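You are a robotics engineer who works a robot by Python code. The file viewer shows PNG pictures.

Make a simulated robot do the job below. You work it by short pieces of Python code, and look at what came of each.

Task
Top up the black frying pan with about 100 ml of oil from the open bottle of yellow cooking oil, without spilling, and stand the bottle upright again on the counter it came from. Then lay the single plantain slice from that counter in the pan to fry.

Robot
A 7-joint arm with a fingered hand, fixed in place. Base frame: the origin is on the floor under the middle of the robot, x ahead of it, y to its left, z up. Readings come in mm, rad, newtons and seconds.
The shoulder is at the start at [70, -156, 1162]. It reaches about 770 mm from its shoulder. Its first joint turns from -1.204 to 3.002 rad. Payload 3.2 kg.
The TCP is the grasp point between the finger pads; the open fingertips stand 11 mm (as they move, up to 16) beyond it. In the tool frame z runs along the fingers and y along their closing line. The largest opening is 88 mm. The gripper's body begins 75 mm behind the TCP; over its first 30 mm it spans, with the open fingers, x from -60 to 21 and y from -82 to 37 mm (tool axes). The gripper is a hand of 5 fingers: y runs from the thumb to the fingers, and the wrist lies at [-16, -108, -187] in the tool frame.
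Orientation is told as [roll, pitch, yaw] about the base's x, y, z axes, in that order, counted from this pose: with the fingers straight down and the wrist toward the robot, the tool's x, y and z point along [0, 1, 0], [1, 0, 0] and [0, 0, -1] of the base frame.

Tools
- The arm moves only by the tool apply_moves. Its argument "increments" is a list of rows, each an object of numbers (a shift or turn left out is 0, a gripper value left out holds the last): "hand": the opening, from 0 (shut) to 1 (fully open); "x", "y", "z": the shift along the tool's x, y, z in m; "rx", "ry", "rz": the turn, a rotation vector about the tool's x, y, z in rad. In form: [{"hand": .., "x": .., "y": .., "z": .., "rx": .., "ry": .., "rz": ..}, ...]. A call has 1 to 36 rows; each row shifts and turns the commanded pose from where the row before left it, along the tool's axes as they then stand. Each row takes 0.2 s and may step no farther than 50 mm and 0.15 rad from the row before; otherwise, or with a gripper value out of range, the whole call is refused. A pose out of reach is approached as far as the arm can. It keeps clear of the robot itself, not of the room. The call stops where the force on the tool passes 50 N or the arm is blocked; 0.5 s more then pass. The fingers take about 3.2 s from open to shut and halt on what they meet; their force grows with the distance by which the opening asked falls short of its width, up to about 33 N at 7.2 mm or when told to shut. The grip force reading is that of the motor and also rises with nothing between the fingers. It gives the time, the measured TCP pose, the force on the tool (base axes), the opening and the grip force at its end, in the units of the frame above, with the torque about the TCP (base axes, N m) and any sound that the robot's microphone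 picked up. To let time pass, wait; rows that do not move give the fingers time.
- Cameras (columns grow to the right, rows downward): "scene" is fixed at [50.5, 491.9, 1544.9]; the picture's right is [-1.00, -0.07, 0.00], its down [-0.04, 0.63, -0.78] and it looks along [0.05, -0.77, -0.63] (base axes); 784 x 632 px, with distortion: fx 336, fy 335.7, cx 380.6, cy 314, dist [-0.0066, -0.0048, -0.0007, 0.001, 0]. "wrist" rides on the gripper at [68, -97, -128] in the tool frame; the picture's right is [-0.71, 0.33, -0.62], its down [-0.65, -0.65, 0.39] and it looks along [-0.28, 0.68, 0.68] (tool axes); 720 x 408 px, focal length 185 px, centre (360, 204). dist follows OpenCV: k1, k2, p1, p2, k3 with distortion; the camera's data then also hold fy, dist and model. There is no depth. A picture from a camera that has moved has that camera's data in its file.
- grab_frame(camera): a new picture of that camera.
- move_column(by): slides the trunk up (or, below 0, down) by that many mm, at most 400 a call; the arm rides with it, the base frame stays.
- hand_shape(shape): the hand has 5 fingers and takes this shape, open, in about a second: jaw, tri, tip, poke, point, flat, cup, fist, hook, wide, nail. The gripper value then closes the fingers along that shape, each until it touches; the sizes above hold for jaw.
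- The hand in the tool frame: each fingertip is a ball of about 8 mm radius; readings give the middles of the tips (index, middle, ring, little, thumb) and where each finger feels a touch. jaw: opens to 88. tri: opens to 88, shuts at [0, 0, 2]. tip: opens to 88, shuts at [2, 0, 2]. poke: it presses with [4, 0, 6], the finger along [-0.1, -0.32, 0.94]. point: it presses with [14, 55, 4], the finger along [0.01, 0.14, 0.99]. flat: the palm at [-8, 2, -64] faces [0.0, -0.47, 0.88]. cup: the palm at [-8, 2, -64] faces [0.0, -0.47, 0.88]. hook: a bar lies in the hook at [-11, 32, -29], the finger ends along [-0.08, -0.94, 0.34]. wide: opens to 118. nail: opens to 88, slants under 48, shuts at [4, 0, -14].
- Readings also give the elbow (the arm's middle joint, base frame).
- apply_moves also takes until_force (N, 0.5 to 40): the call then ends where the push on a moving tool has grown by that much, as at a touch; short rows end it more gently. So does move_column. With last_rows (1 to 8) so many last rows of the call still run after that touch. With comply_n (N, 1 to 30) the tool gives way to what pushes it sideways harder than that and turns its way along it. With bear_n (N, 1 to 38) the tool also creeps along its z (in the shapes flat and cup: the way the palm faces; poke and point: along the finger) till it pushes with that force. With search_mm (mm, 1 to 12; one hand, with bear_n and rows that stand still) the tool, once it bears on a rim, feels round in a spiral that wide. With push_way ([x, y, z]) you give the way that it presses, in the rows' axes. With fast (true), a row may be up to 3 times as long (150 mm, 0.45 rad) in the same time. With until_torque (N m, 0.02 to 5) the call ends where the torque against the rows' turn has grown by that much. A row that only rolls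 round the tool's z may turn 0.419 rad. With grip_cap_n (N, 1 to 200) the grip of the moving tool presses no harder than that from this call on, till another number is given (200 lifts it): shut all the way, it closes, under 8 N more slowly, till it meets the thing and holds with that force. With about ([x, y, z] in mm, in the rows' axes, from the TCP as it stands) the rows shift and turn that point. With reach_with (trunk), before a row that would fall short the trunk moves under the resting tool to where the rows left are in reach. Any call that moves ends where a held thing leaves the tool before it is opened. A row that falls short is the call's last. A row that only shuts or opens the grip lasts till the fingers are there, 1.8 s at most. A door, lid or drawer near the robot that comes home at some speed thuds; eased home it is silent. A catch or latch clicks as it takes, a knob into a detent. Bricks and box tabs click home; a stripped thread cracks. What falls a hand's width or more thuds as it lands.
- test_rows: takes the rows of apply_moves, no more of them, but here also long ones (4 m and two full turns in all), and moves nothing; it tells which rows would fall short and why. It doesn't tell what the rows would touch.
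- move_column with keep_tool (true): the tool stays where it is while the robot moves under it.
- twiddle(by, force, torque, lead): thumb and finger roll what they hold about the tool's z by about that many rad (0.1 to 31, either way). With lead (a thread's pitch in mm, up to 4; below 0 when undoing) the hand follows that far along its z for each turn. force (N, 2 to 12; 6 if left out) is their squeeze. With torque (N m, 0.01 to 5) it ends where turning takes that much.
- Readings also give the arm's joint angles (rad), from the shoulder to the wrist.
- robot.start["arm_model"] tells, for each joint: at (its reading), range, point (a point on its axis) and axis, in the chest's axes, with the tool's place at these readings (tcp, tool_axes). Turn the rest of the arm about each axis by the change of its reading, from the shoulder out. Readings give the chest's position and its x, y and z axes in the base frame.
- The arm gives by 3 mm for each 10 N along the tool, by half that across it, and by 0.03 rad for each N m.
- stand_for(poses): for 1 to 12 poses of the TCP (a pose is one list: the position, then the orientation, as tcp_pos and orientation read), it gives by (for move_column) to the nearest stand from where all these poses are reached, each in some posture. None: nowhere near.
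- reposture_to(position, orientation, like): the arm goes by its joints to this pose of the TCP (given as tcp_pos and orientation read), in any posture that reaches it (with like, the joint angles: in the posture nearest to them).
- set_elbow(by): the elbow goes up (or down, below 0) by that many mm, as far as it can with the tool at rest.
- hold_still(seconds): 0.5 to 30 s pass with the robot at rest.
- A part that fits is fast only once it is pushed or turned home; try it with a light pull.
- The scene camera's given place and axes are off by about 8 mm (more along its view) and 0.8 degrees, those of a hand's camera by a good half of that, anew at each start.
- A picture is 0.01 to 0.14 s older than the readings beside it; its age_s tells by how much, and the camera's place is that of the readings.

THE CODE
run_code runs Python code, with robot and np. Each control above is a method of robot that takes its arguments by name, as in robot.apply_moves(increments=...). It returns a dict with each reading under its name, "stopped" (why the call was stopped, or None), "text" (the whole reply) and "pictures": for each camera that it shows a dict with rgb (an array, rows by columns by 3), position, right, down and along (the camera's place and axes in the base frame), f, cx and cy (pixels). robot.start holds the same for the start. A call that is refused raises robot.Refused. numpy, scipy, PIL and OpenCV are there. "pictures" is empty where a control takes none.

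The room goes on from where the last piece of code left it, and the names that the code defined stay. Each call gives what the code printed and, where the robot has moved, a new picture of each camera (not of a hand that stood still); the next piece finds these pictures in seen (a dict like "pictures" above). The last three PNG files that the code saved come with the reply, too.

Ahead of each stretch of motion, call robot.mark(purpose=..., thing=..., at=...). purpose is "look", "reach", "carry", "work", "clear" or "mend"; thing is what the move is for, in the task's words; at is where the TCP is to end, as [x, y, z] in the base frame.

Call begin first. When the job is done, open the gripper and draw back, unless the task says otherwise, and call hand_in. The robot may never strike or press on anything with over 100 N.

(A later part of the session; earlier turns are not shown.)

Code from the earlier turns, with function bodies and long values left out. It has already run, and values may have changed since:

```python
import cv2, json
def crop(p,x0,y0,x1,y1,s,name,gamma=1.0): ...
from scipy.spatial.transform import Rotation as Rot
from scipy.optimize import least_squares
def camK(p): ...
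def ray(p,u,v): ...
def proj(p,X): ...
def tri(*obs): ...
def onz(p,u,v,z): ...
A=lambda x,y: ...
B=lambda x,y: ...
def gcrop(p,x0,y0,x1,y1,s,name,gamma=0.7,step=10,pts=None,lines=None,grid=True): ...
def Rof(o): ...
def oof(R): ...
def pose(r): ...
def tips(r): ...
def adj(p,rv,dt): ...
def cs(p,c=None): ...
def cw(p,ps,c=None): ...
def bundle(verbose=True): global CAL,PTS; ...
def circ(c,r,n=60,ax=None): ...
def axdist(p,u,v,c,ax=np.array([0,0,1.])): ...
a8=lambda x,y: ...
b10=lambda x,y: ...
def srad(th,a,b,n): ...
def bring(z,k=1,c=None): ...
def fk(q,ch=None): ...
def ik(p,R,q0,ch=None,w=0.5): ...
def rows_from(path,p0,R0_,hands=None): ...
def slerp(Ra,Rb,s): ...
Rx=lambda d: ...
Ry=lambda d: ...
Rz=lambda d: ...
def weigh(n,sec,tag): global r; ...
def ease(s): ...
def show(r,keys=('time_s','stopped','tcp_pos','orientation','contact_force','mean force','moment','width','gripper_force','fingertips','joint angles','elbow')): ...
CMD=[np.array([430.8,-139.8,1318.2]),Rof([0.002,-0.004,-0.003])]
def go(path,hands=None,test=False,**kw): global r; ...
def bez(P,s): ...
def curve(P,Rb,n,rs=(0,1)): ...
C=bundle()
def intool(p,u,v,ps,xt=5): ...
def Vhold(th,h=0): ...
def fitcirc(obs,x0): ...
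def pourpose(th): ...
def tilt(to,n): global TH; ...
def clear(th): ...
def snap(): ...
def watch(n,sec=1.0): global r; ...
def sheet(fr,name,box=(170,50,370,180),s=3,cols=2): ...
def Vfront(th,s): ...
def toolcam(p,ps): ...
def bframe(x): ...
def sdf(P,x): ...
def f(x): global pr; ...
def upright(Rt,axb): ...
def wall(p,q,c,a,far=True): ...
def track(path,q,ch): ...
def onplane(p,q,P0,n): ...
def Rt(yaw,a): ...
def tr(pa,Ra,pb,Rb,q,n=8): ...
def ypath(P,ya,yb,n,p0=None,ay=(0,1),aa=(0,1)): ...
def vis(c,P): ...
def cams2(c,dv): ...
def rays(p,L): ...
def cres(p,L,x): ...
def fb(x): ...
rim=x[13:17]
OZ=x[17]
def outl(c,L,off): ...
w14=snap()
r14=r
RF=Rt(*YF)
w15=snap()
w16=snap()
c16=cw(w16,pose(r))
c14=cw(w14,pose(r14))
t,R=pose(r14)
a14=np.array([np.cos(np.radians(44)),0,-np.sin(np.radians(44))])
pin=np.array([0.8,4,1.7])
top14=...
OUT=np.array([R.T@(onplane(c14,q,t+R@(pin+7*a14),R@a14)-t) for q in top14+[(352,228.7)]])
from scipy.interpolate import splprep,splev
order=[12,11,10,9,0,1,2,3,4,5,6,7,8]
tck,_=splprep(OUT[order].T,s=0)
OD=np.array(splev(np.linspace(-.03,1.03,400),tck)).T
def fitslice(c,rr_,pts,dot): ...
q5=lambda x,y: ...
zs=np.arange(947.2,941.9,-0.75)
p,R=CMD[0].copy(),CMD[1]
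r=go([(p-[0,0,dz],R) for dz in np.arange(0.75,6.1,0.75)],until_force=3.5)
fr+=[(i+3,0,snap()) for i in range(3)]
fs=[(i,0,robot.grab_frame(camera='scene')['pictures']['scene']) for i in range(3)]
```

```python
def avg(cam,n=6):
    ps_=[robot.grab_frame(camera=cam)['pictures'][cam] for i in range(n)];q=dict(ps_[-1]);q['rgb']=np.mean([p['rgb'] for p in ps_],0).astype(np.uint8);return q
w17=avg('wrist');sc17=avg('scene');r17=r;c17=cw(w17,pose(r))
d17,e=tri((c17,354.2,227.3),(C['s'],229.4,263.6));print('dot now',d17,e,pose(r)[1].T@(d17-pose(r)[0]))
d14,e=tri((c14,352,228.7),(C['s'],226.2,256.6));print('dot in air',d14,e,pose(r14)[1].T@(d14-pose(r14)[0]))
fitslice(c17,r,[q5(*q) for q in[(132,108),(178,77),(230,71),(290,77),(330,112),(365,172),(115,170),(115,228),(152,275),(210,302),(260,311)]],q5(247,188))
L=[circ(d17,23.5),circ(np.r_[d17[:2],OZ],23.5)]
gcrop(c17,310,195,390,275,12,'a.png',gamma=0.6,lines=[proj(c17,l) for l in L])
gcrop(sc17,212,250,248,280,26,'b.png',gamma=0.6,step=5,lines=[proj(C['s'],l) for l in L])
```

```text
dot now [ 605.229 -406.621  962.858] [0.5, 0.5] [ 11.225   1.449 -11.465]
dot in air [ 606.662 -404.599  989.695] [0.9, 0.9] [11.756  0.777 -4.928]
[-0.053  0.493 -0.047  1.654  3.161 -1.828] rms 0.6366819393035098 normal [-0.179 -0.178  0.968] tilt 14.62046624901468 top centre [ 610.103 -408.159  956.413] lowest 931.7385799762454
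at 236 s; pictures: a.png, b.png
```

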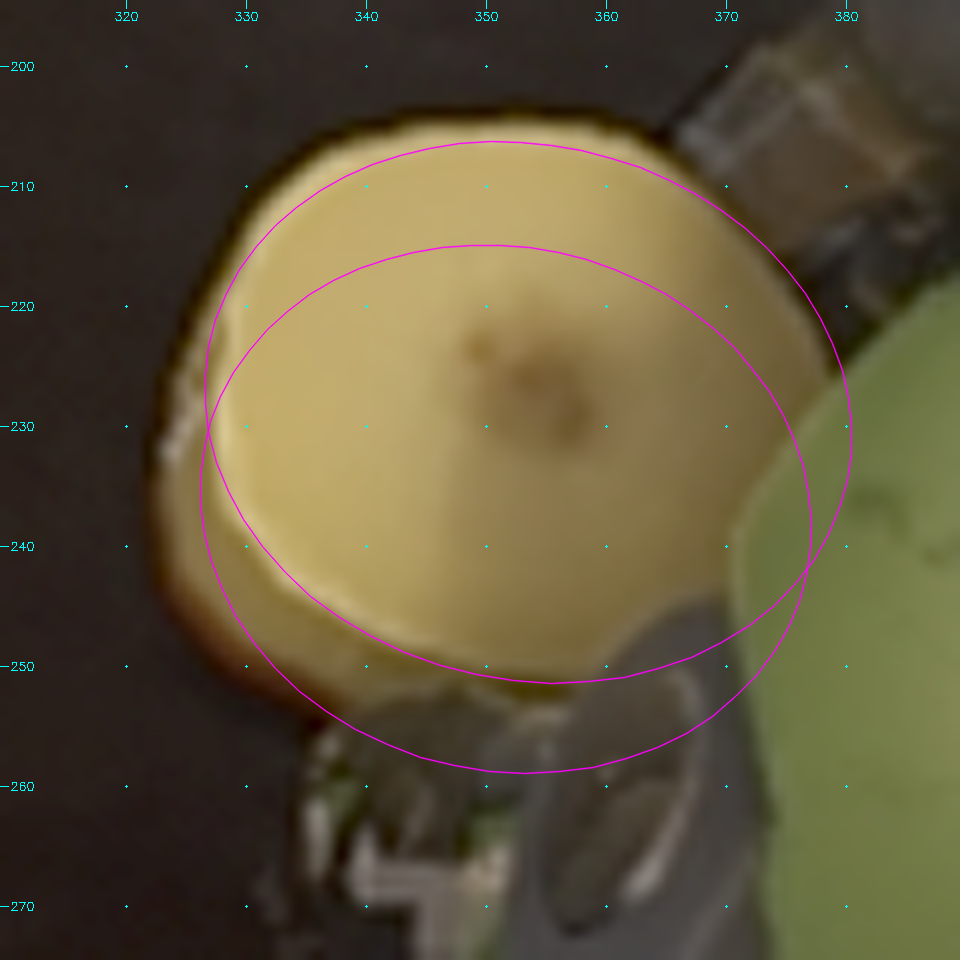

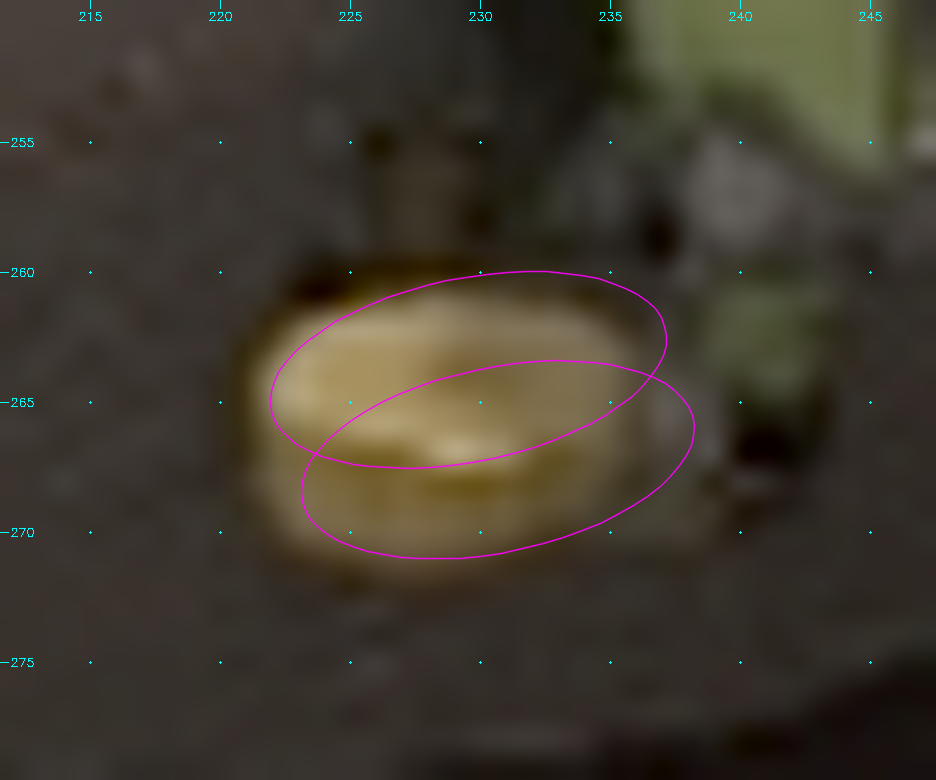

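```python
er=np.array([np.cos(np.radians(55)),np.sin(np.radians(55)),0]);RW=Rt(-30,-40)
def atr(rad,z): return np.r_[rim[:2],z]+rad*er-3*RW[:,1]-1.5*np.array([.5,.866,0])
robot.mark(purpose='mend',thing='plantain slice',at=atr(98,951.5).round().tolist())
path=curve([CMD[0]+[0,0,9],atr(70,955),atr(88,952.3)],RW,18,rs=(0.2,0.95))
path2=[(atr(x_,951.7),RW) for x_ in np.arange(89.5,105,1.25)]
t=robot.test_rows(increments=rows_from(path+path2,*CMD))['text'];print(t);assert t.startswith('every')
r=go(path,until_force=4.0);print(r['tcp_pos'],r.get('touch'),r['width']);assert not r['stopped']
r=go(path2,until_force=2.0);show(r)
weigh(1,2.0,'wall');print(r['tcp_pos'],r.get('touch'),r['width'],np.linalg.norm(np.array(r['tcp_pos'][:2])-rim[:2]))
w18=avg('wrist',3);sc18=avg('scene',4);c18=cw(w18,pose(r));r18=r
gcrop(c18,290,180,400,290,9,'a.png',gamma=0.55)
gcrop(sc18,192,250,240,288,22,'b.png',gamma=0.55,step=5)
```

```text
every row is in reach
fingertips at the last pose, as now bent (base frame): [[682.0, -357.0, 950.0], [633.0, -374.0, 981.0], [622.0, -388.0, 974.0], [612.0, -398.0, 969.0], [632.0, -328.0, 950.0]]
[644.4, -353.9, 953.2] [[1.8, 26.2, 1.5], None, None, None, [2.3, -17.7, 2.2]] 49.0
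STOPPED stopped in row 13: the force on the tool changed by as much as was asked; the commanded pose now lies on the row's line, as far along as the tool got
time_s: 243.9
tcp_pos: [652.2, -342.8, 952.1]
orientation: [0.697, -0.008, -0.526]
contact_force: [-0.3, -0.4, 0.4]
moment: [-0.01, 0.02, -0.03]
width: 49.0
gripper_force: 4.0
shape: tip
fingertips: [[0.2, 31.9, 1.6], [-10.1, -0.9, -46.6], [-28.6, -2.9, -53.6], [-42.2, -5.1, -58.2], [0.6, -24.7, 2.2]]
touch: [[3.8, 25.6, -11.6], -, -, -, [1.6, -17.9, 1.4]]
joint angles: [2.1, 0.407, -0.33, 1.162, 1.482, -0.593, -0.906]
elbow: [276.7, -261.8, 1252.9]
joints allow a turn about the tool's z of: [1.222, -0.698]
trunk travel left (down, up): [-788.0, 52.0]
chest position: [1.1, -1.6, 1161.4]
chest axes: [[1.0, 0.0, -0.0009], [0.0, 1.0, 0.0017], [0.0009, -0.0017, 1.0]]
stopped in row 13: the force on the tool changed by as much as was asked; the commanded pose now lies on the row's line, as far along as the tool got
wall 
 [[-0.26 -0.46  0.08 -0.01 -0.01 -0.01]] 
mean [-0.26 -0.46  0.08 -0.01 -0.01 -0.01] sd 
[652.2, -342.8, 952.1] [[4.0, 26.1, -10.7], None, None, None, [1.9, -17.5, 1.9]] 49.0 101.17097682956344
at 246 s; pictures: scene, wrist, a.png, b.png
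```

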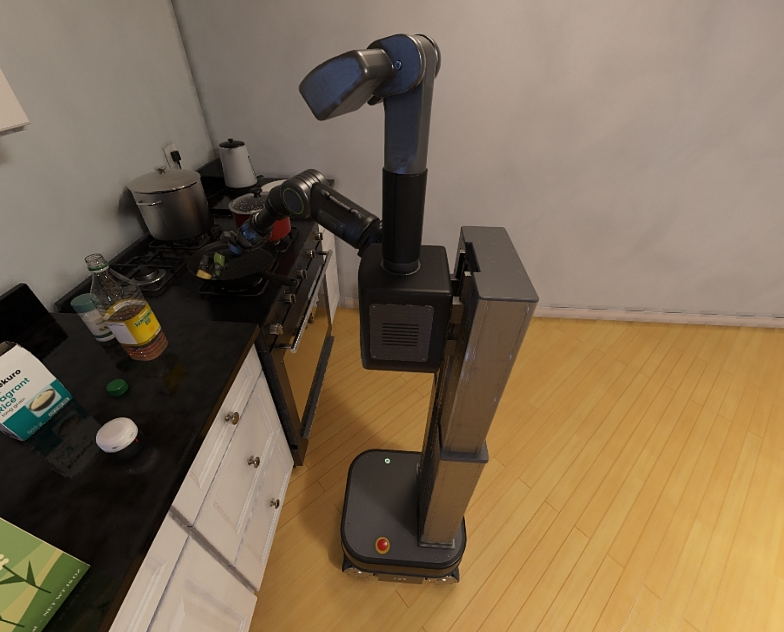

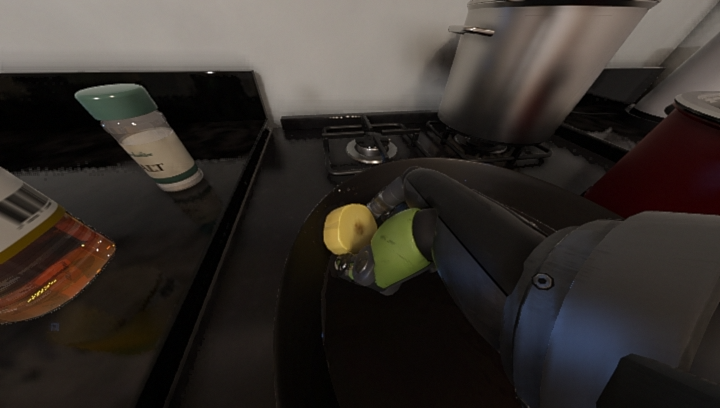

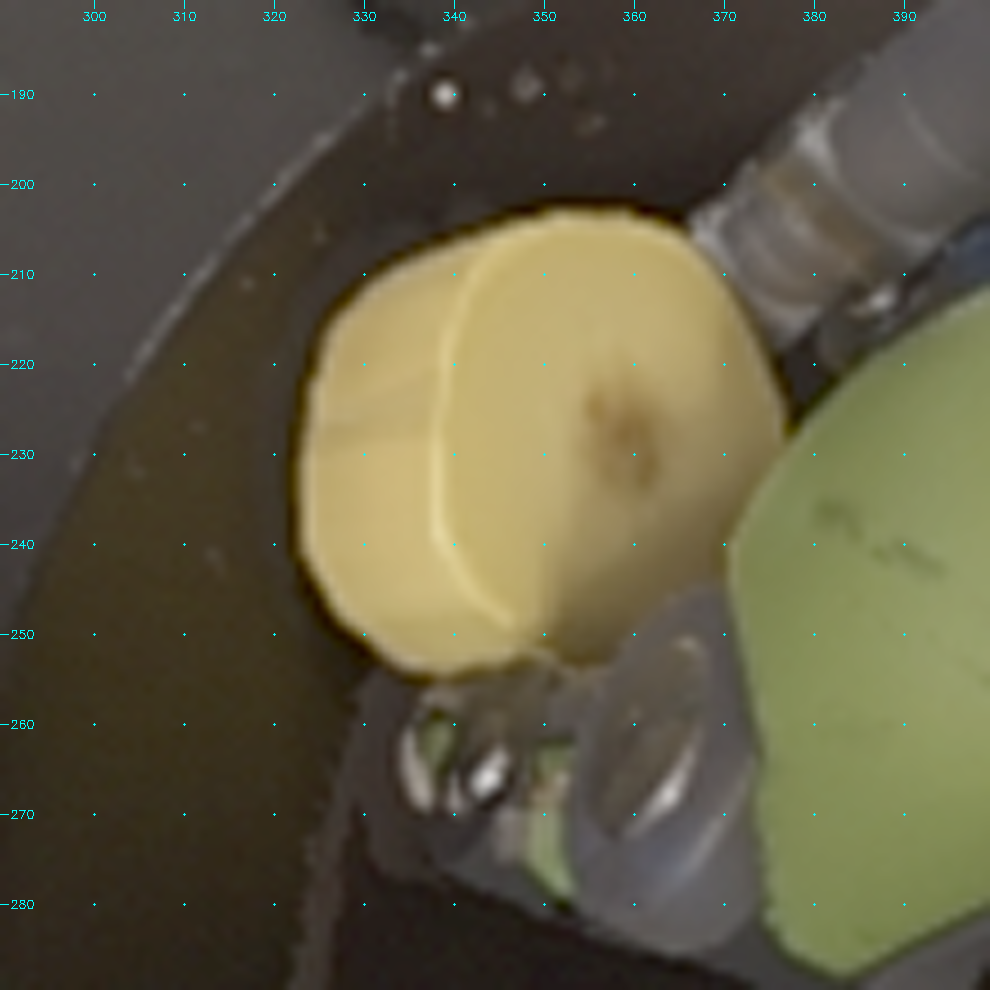

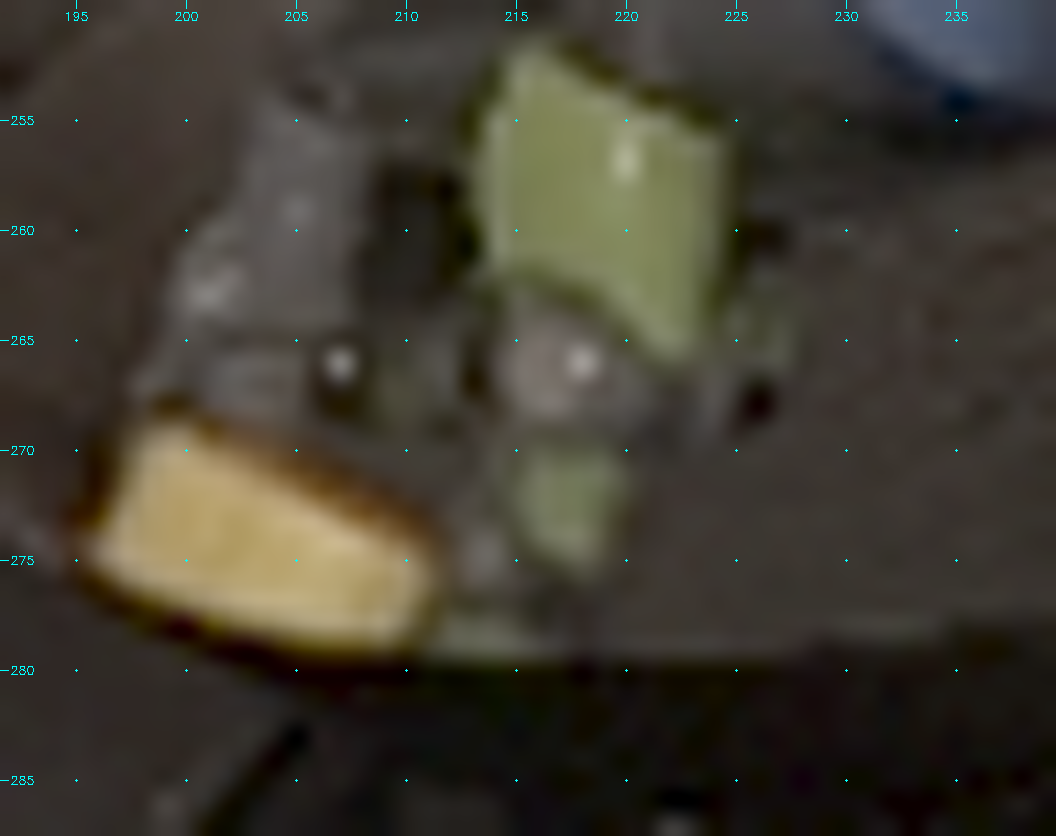

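```python
def fit2(c,rr_,top,dot,bot,csn=None,sil_s=None,x0=.8):
    t,R=pose(rr_)
    def T(x,P): return t+((P-pin)@Rot.from_rotvec(x[:3]).as_matrix().T+pin+x[3:6])@R.T
    cc_=OUT[-1]+np.array([-1.0,0.5,-1.0])
    full=np.vstack([circ(cc_,23.5,ax=a14),circ(cc_-19.5*a14,23.5,ax=a14)])
    def f(x):
        uv=proj(c,T(x,OD));ub=proj(c,T(x,OD-19.5*a14))
        out=np.r_[[np.linalg.norm(uv-q,axis=1).min() for q in top],[np.linalg.norm(ub-q,axis=1).min() for q in bot],proj(c,T(x,OUT[-1:]))[0]-dot,x[0]/.2,x[2]/.2,x[3]/8,x[4]/1,x[5]/8]
        if sil_s:
            hull=cv2.convexHull(proj(C['s'],T(x,full)).astype(np.float32))
            out=np.r_[out,[cv2.pointPolygonTest(hull,q,True)*1.5 for q in sil_s]]
        return out
    s=least_squares(f,np.array([0.02,x0,0.02,1,1,-1.]),x_scale=[.05]*3+[1]*3,diff_step=2e-2);x=s.x
    n=R@Rot.from_rotvec(x[:3]).as_matrix()@a14;F=T(x,full);com=F.mean(0)
    rad=np.linalg.norm(F[:,:2]-rim[:2],axis=1);gap=(119+(F[:,2]-OZ)/1.72-rad)*.86;i=gap.argmin()
    print(x,'rms',np.std(s.fun).round(2),'\n normal',n,'tilt',np.degrees(np.arccos(n[2])).round(1),'com',com,'r',np.linalg.norm(com[:2]-rim[:2]).round(1),'com in tool',R.T@(com-t),'\n lowest',F[:,2].min().round(1),'at r',rad[F[:,2].argmin()].round(1),'wall gap',gap[i].round(1),'at r,z',rad[i].round(1),F[i,2].round(1))
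    return F
F=fit2(c18,r18,[(338,232),(339,219),(342.5,209),(348,203.5),(357,202.3),(365,205),(372,214),(377,226),(338.7,240),(342,246),(347,250)],(358.8,228.3),[(322.7,232),(323.7,221),(326.5,213),(333,207.5),(323.5,242),(328,250),(335,254)],sil_s=[(198.5,268.5),(204,270.7),(210,274),(196.7,272),(195.3,275),(211.7,276)],x0=1.0)
F17=fit2(c17,r17,[q5(*q) for q in[(132,108),(178,77),(230,71),(290,77),(330,112),(365,172),(115,170),(115,228),(152,275),(210,302),(260,311)]],q5(247,188),[(322,233),(323.5,223),(323.5,243)],sil_s=[(221.3,264.5),(224,261.3),(229,260.3),(234,261.5),(235.7,264)],x0=.5)
F14=fit2(c14,r14,top14,(352,228.7),[(330,252),(334,258)],sil_s=[(219.3,259),(224,253.3),(230,251),(233,254),(227,266.8),(222,264)],x0=.05)
gcrop(sc18,192,250,240,288,22,'b.png',gamma=0.55,step=5,lines=[proj(C['s'],F[:61]),proj(C['s'],F[61:])])
gcrop(c18,290,180,400,290,9,'a.png',gamma=0.55,lines=[proj(c18,F[:61]),proj(c18,F[61:]),vis(c18,circ([rim[0],rim[1],OZ],119,200)),vis(c18,circ(rim[:3],rim[3],200))])
```

```text
[-0.003  0.996 -0.131  3.316 -0.145 -4.38 ] rms 0.51 
 normal [-0.43  -0.651  0.626] tilt 51.3 com [ 658.229 -339.737  957.659] r 107.1 com in tool [ 7.902  3.721 -0.597] 
 lowest 933.0 at r 99.9 wall gap 0.7 at r,z 126.6 964.2
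[ 0.03   0.508 -0.109  3.338  0.762 -5.597] rms 0.77 
 normal [-0.153 -0.212  0.965] tilt 15.1 com [ 608.905 -406.545  950.855] r 24.1 com in tool [ 6.502  4.637 -0.28 ] 
 lowest 935.2 at r 3.8 wall gap 59.0 at r,z 49.0 947.5
[-0.049 -0.045  0.019  0.443 -0.434 -1.038] rms 0.53 
 normal [0.129 0.257 0.958] tilt 16.7 com [ 607.565 -409.262  975.779] r 21.1 com in tool [1.347 3.926 4.968] 
 lowest 959.8 at r 40.4 wall gap 72.5 at r,z 40.5 959.8
at 246 s; pictures: b.png, a.png
```

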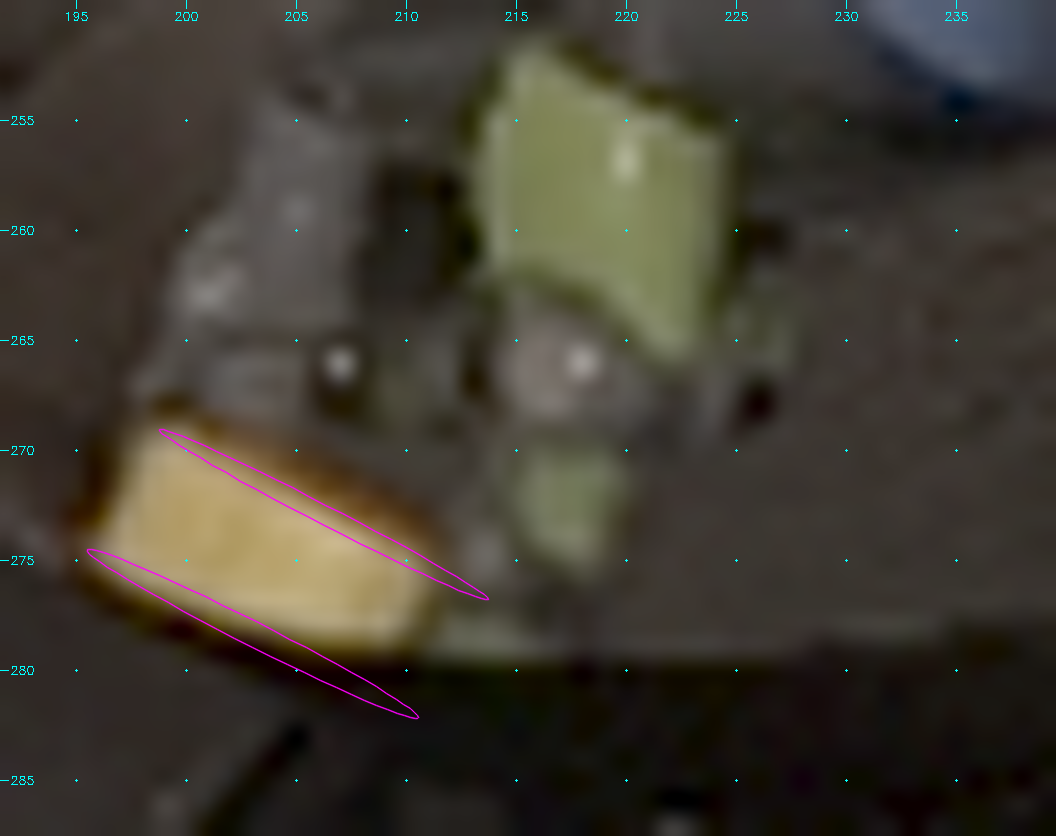

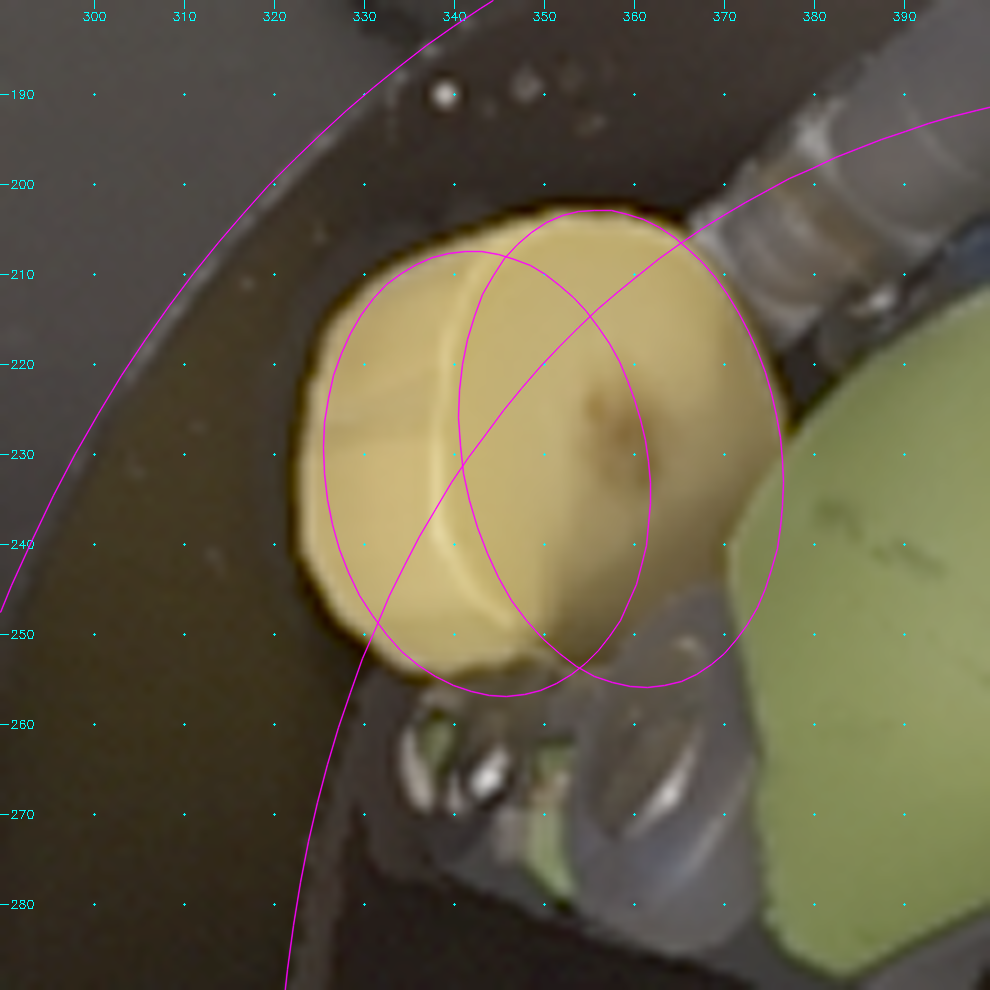

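```python
t18,R18=pose(r18);Ft=(F-t18)@R18
def place(R,zlow,gap0):
    def f(x):
        t=t18+x[0]*er+[0,0,x[1]];P=t+Ft@R.T;rad=np.linalg.norm(P[:,:2]-rim[:2],axis=1)
        return [P[:,2].min()-zlow,((119+(P[:,2]-OZ)/1.72-rad)*.86).min()-gap0]
    x=least_squares(f,[-3.,-1.]).x;return t18+x[0]*er+[0,0,x[1]]
path=[]
for s_ in np.linspace(0,1,15)[1:]:
    e=ease(np.clip((s_-.1)/.85,0,1));R=Rt(-30,-40+26*e);b=np.sin(np.pi*s_)**.7 if s_<1 else 0
    path.append((place(R,933+2.0*s_+3*b,0.7+0.8*s_+2.5*b),R))
print([p.round(1).tolist() for p,R in path])
robot.mark(purpose='mend',thing='plantain slice',at=path[-1][0].round().tolist())
t=robot.test_rows(increments=rows_from(path,*CMD))['text'];print(t);assert t.startswith('every')
r=go(path,until_force=3.0);show(r)
weigh(1,2.0,'lean');print(r['tcp_pos'],r.get('touch'),r['width'])
w19=avg('wrist',3);sc19=avg('scene',4);c19=cw(w19,pose(r));r19=r
gcrop(c19,290,180,400,290,9,'a.png',gamma=0.55)
gcrop(sc19,192,250,240,288,22,'b.png',gamma=0.55,step=5)
```

```text
[[651.9, -343.2, 953.3], [651.7, -343.5, 954.1], [651.3, -344.0, 954.7], [650.7, -344.9, 955.1], [649.9, -346.1, 955.4], [648.9, -347.5, 955.5], [647.9, -349.0, 955.4], [646.9, -350.4, 955.1], [645.9, -351.8, 954.7], [645.1, -352.9, 954.2], [644.5, -353.8, 953.6], [644.2, -354.3, 953.0], [644.1, -354.4, 952.4], [644.3, -354.1, 951.5]]
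every row is in reach
fingertips at the last pose, as now bent (base frame): [[672.0, -369.0, 949.0], [633.0, -371.0, 994.0], [622.0, -386.0, 996.0], [612.0, -398.0, 997.0], [623.0, -340.0, 949.0]]
time_s: 249.6
tcp_pos: [642.5, -352.0, 952.0]
orientation: [0.245, 0.005, -0.527]
contact_force: [0.8, -0.2, 0.1]
moment: [0.08, 0.0, 0.01]
width: 48.8
gripper_force: 4.6
shape: tip
fingertips: [[0.2, 31.9, 1.6], [-10.1, -0.9, -46.6], [-28.6, -2.9, -53.6], [-42.2, -5.1, -58.2], [0.6, -24.7, 2.2]]
touch: [[4.7, 26.1, -10.8], -, -, -, [2.1, -18.3, 0.9]]
joint angles: [2.075, 0.072, -0.599, 1.175, 1.192, -0.506, -0.543]
elbow: [298.6, -188.1, 1260.5]
joints allow a turn about the tool's z of: [1.047, -0.873]
trunk travel left (down, up): [-788.0, 52.0]
chest position: [1.4, -1.1, 1161.4]
chest axes: [[1.0, 0.0, -0.0012], [0.0, 1.0, 0.0013], [0.0012, -0.0013, 1.0]]
lean 
 [[ 0.02 -0.18 -0.52  0.02 -0.01  0.  ]] 
mean [ 0.02 -0.18 -0.52  0.02 -0.01  0.  ] sd 
[642.6, -352.1, 951.6] [[3.7, 25.7, -11.0], None, None, None, [2.0, -18.4, 1.3]] 48.8
at 252 s; pictures: scene, wrist, a.png, b.png
```

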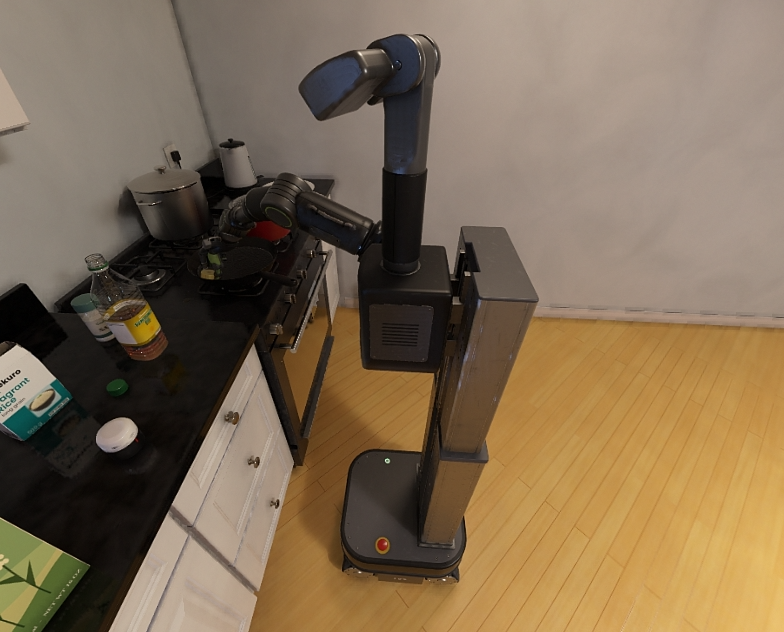

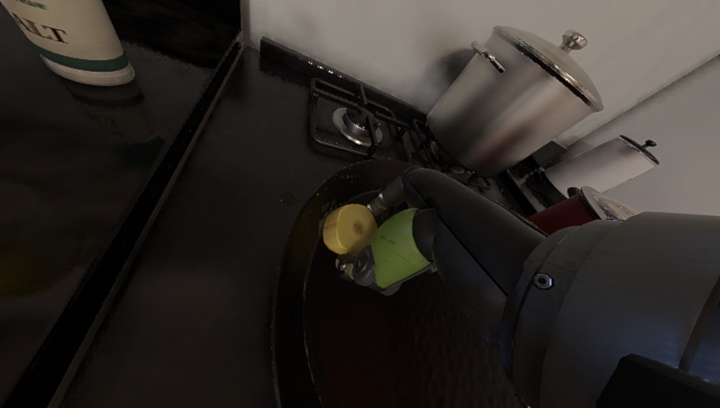

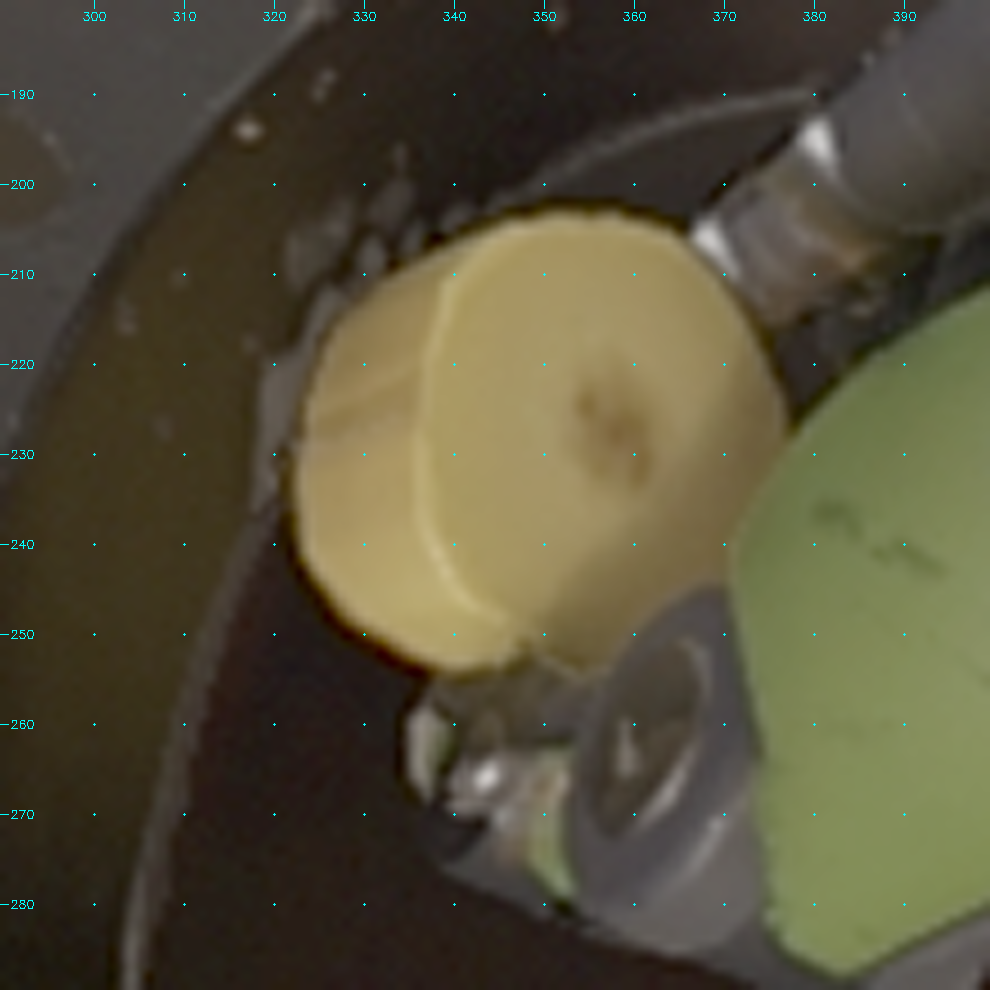

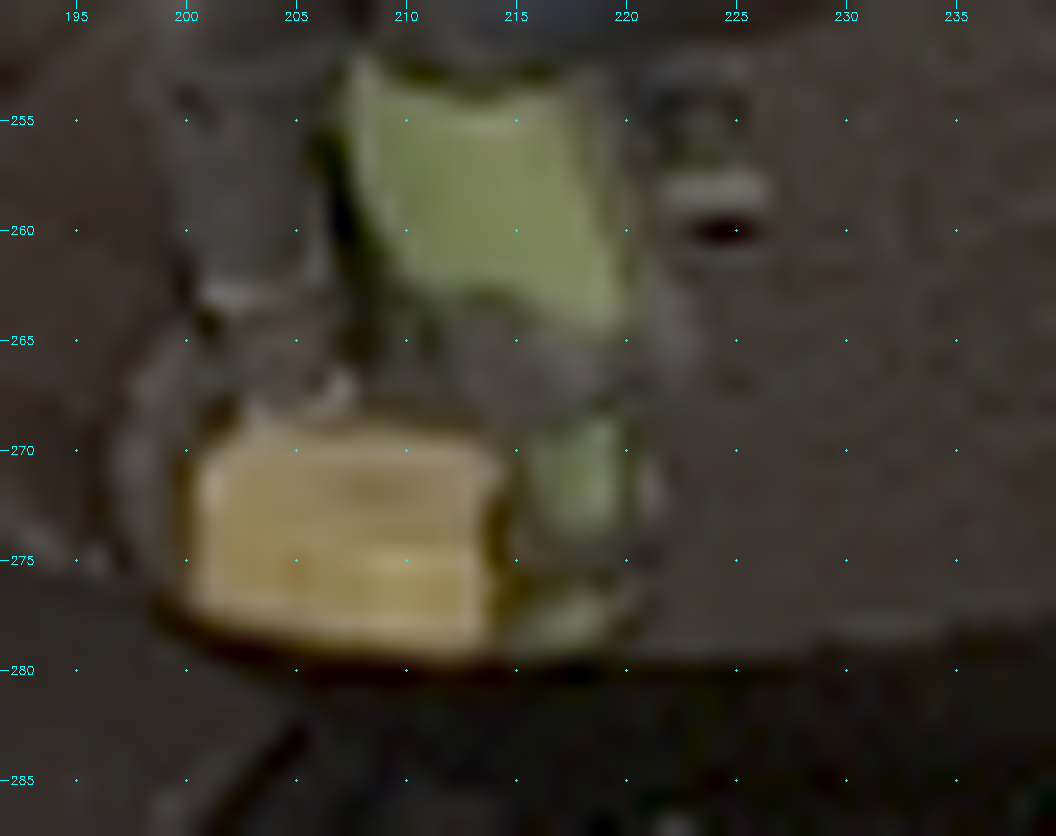

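```python
F19=fit2(c19,r19,[(336,230),(337,219),(340,209),(347,203.5),(356,202.5),(365,205),(372,213.5),(377,226),(337,239),(340.5,245.5),(347,250)],(357.8,228),[(322.3,232),(324,221),(327,213.5),(333,208.5),(323.3,242),(328,249.5),(336,253.7)],sil_s=[(200.3,272),(202,269),(208,268.5),(214,269.7),(200,277),(213.7,277)],x0=.9)
gcrop(c19,290,180,400,290,9,'a.png',gamma=0.55,lines=[proj(c19,F19[:61]),proj(c19,F19[61:]),vis(c19,circ([rim[0],rim[1],OZ],119,200)),vis(c19,circ(rim[:3],rim[3],200))])
```

```text
[-0.026  0.939 -0.121  2.868  0.628 -5.511] rms 1.05 
 normal [-0.239 -0.298  0.924] tilt 22.4 com [ 649.985 -348.599  954.846] r 95.1 com in tool [ 7.335  4.606 -1.522] 
 lowest 936.8 at r 76.9 wall gap 1.3 at r,z 120.3 954.6
at 252 s; pictures: a.png
```

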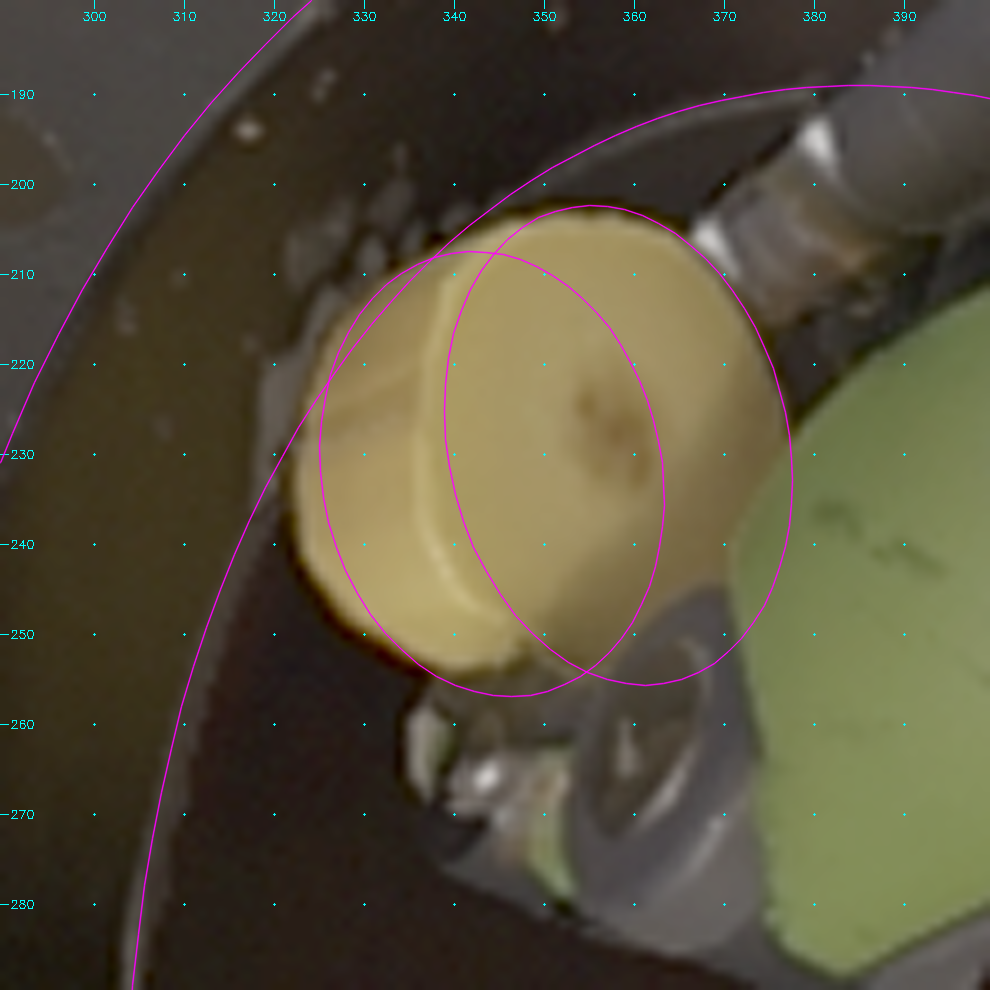

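```python
p,R=CMD[0].copy(),CMD[1]
r=go([(p-[0,0,dz]+0.15*dz*er,R) for dz in np.arange(0.6,5.5,0.6)],until_force=2.0);show(r)
weigh(1,1.5,'seated');print(r['tcp_pos'],r.get('touch'),r['width'])
w20=avg('wrist',3);sc20=avg('scene',4);c20=cw(w20,pose(r));r20=r
gcrop(c20,290,180,400,290,9,'a.png',gamma=0.55)
gcrop(sc20,192,250,240,288,22,'b.png',gamma=0.55,step=5)
```

```text
STOPPED stopped in row 8: the force on the tool changed by as much as was asked; the commanded pose now lies on the row's line, as far along as the tool got
time_s: 257.9
tcp_pos: [643.6, -353.3, 948.9]
orientation: [0.247, 0.005, -0.527]
contact_force: [0.0, -0.9, 0.9]
moment: [0.02, 0.0, -0.03]
width: 48.8
gripper_force: 4.0
shape: tip
fingertips: [[0.2, 31.9, 1.6], [-10.1, -0.9, -46.6], [-28.6, -2.9, -53.6], [-42.2, -5.1, -58.2], [0.6, -24.7, 2.2]]
touch: [[3.8, 25.6, -12.4], -, -, -, [2.5, -17.6, 1.1]]
joint angles: [2.068, 0.077, -0.592, 1.169, 1.196, -0.499, -0.546]
elbow: [297.8, -188.0, 1260.8]
joints allow a turn about the tool's z of: [1.047, -0.873]
trunk travel left (down, up): [-788.0, 52.0]
chest position: [1.2, -1.3, 1161.4]
chest axes: [[1.0, 0.0, -0.001], [0.0, 1.0, 0.0015], [0.001, -0.0015, 1.0]]
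stopped in row 8: the force on the tool changed by as much as was asked; the commanded pose now lies on the row's line, as far along as the tool got
seated 
 [[-0.01 -0.82  0.66 -0.02  0.    0.01]] 
mean [-0.01 -0.82  0.66 -0.02  0.    0.01] sd 
[643.7, -353.4, 948.9] [[3.9, 26.4, -11.9], None, None, None, [1.7, -17.5, 0.7]] 48.8
at 260 s; pictures: scene, wrist, a.png, b.png
```

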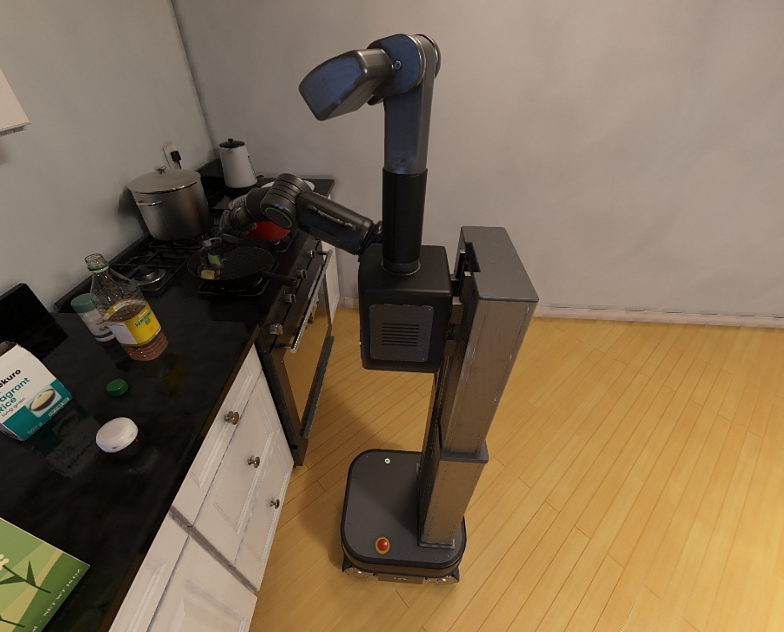

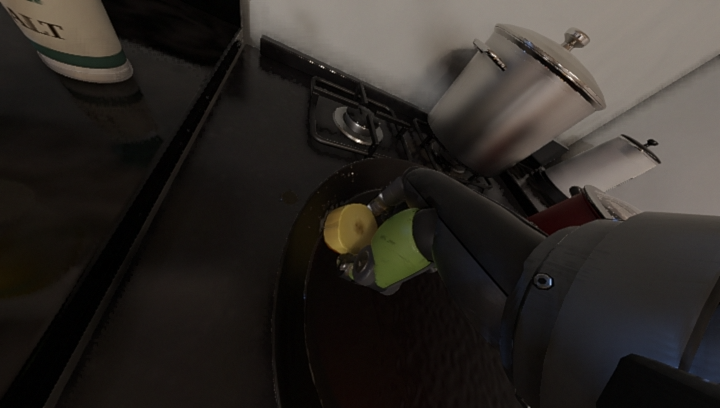

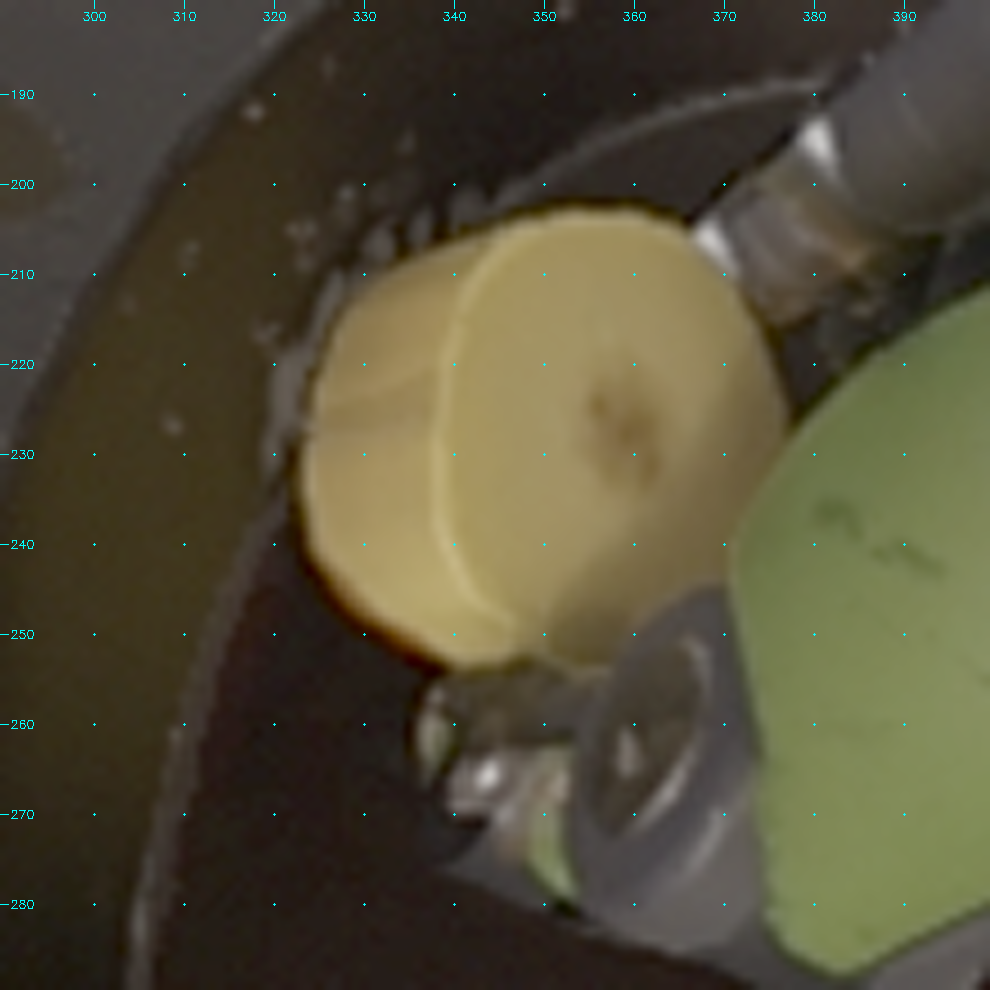

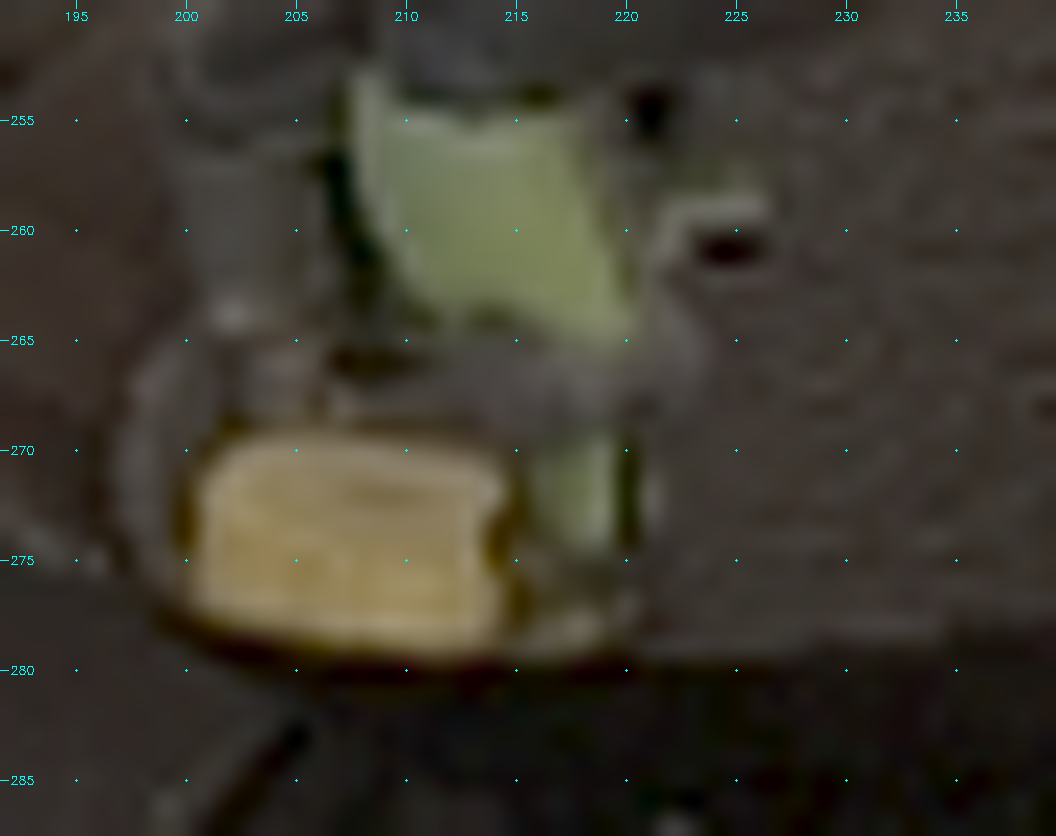

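```python
robot.mark(purpose='clear',thing='plantain slice',at=[600,-400,1130])
r=robot.apply_moves(increments=[{'hand':0.66}]);show(r)
fr=[(i,0,snap()) for i in range(3)]
r=robot.hold_still(seconds=2.0)
fr+=[(i+3,0,snap()) for i in range(3)]
sheet(fr,'a.png',box=(300,185,400,295),s=4,cols=3)
print(r.get('touch'),r['mean force'])
```

```text
time_s: 261.0
tcp_pos: [643.7, -353.1, 948.6]
orientation: [0.247, 0.005, -0.527]
contact_force: [-0.1, 0.8, 0.2]
mean force: [-0.04, -0.03, 0.08]
moment: [-0.06, -0.01, -0.01]
width: 55.5
gripper_force: 0.1
shape: tip
fingertips: [[1.1, 34.5, 2.3], [-9.8, -0.9, -41.0], [-27.0, -4.1, -48.4], [-41.7, -7.3, -53.3], [0.2, -36.3, 2.1]]
joint angles: [2.068, 0.077, -0.592, 1.169, 1.196, -0.499, -0.546]
elbow: [297.8, -188.0, 1260.8]
joints allow a turn about the tool's z of: [1.047, -0.873]
trunk travel left (down, up): [-788.0, 52.0]
chest position: [1.3, -1.2, 1161.4]
chest axes: [[1.0, 0.0, -0.0011], [0.0, 1.0, 0.0014], [0.0011, -0.0014, 1.0]]
None [-0.14, -0.12, 0.11]
at 263 s; pictures: scene, wrist, a.png
```

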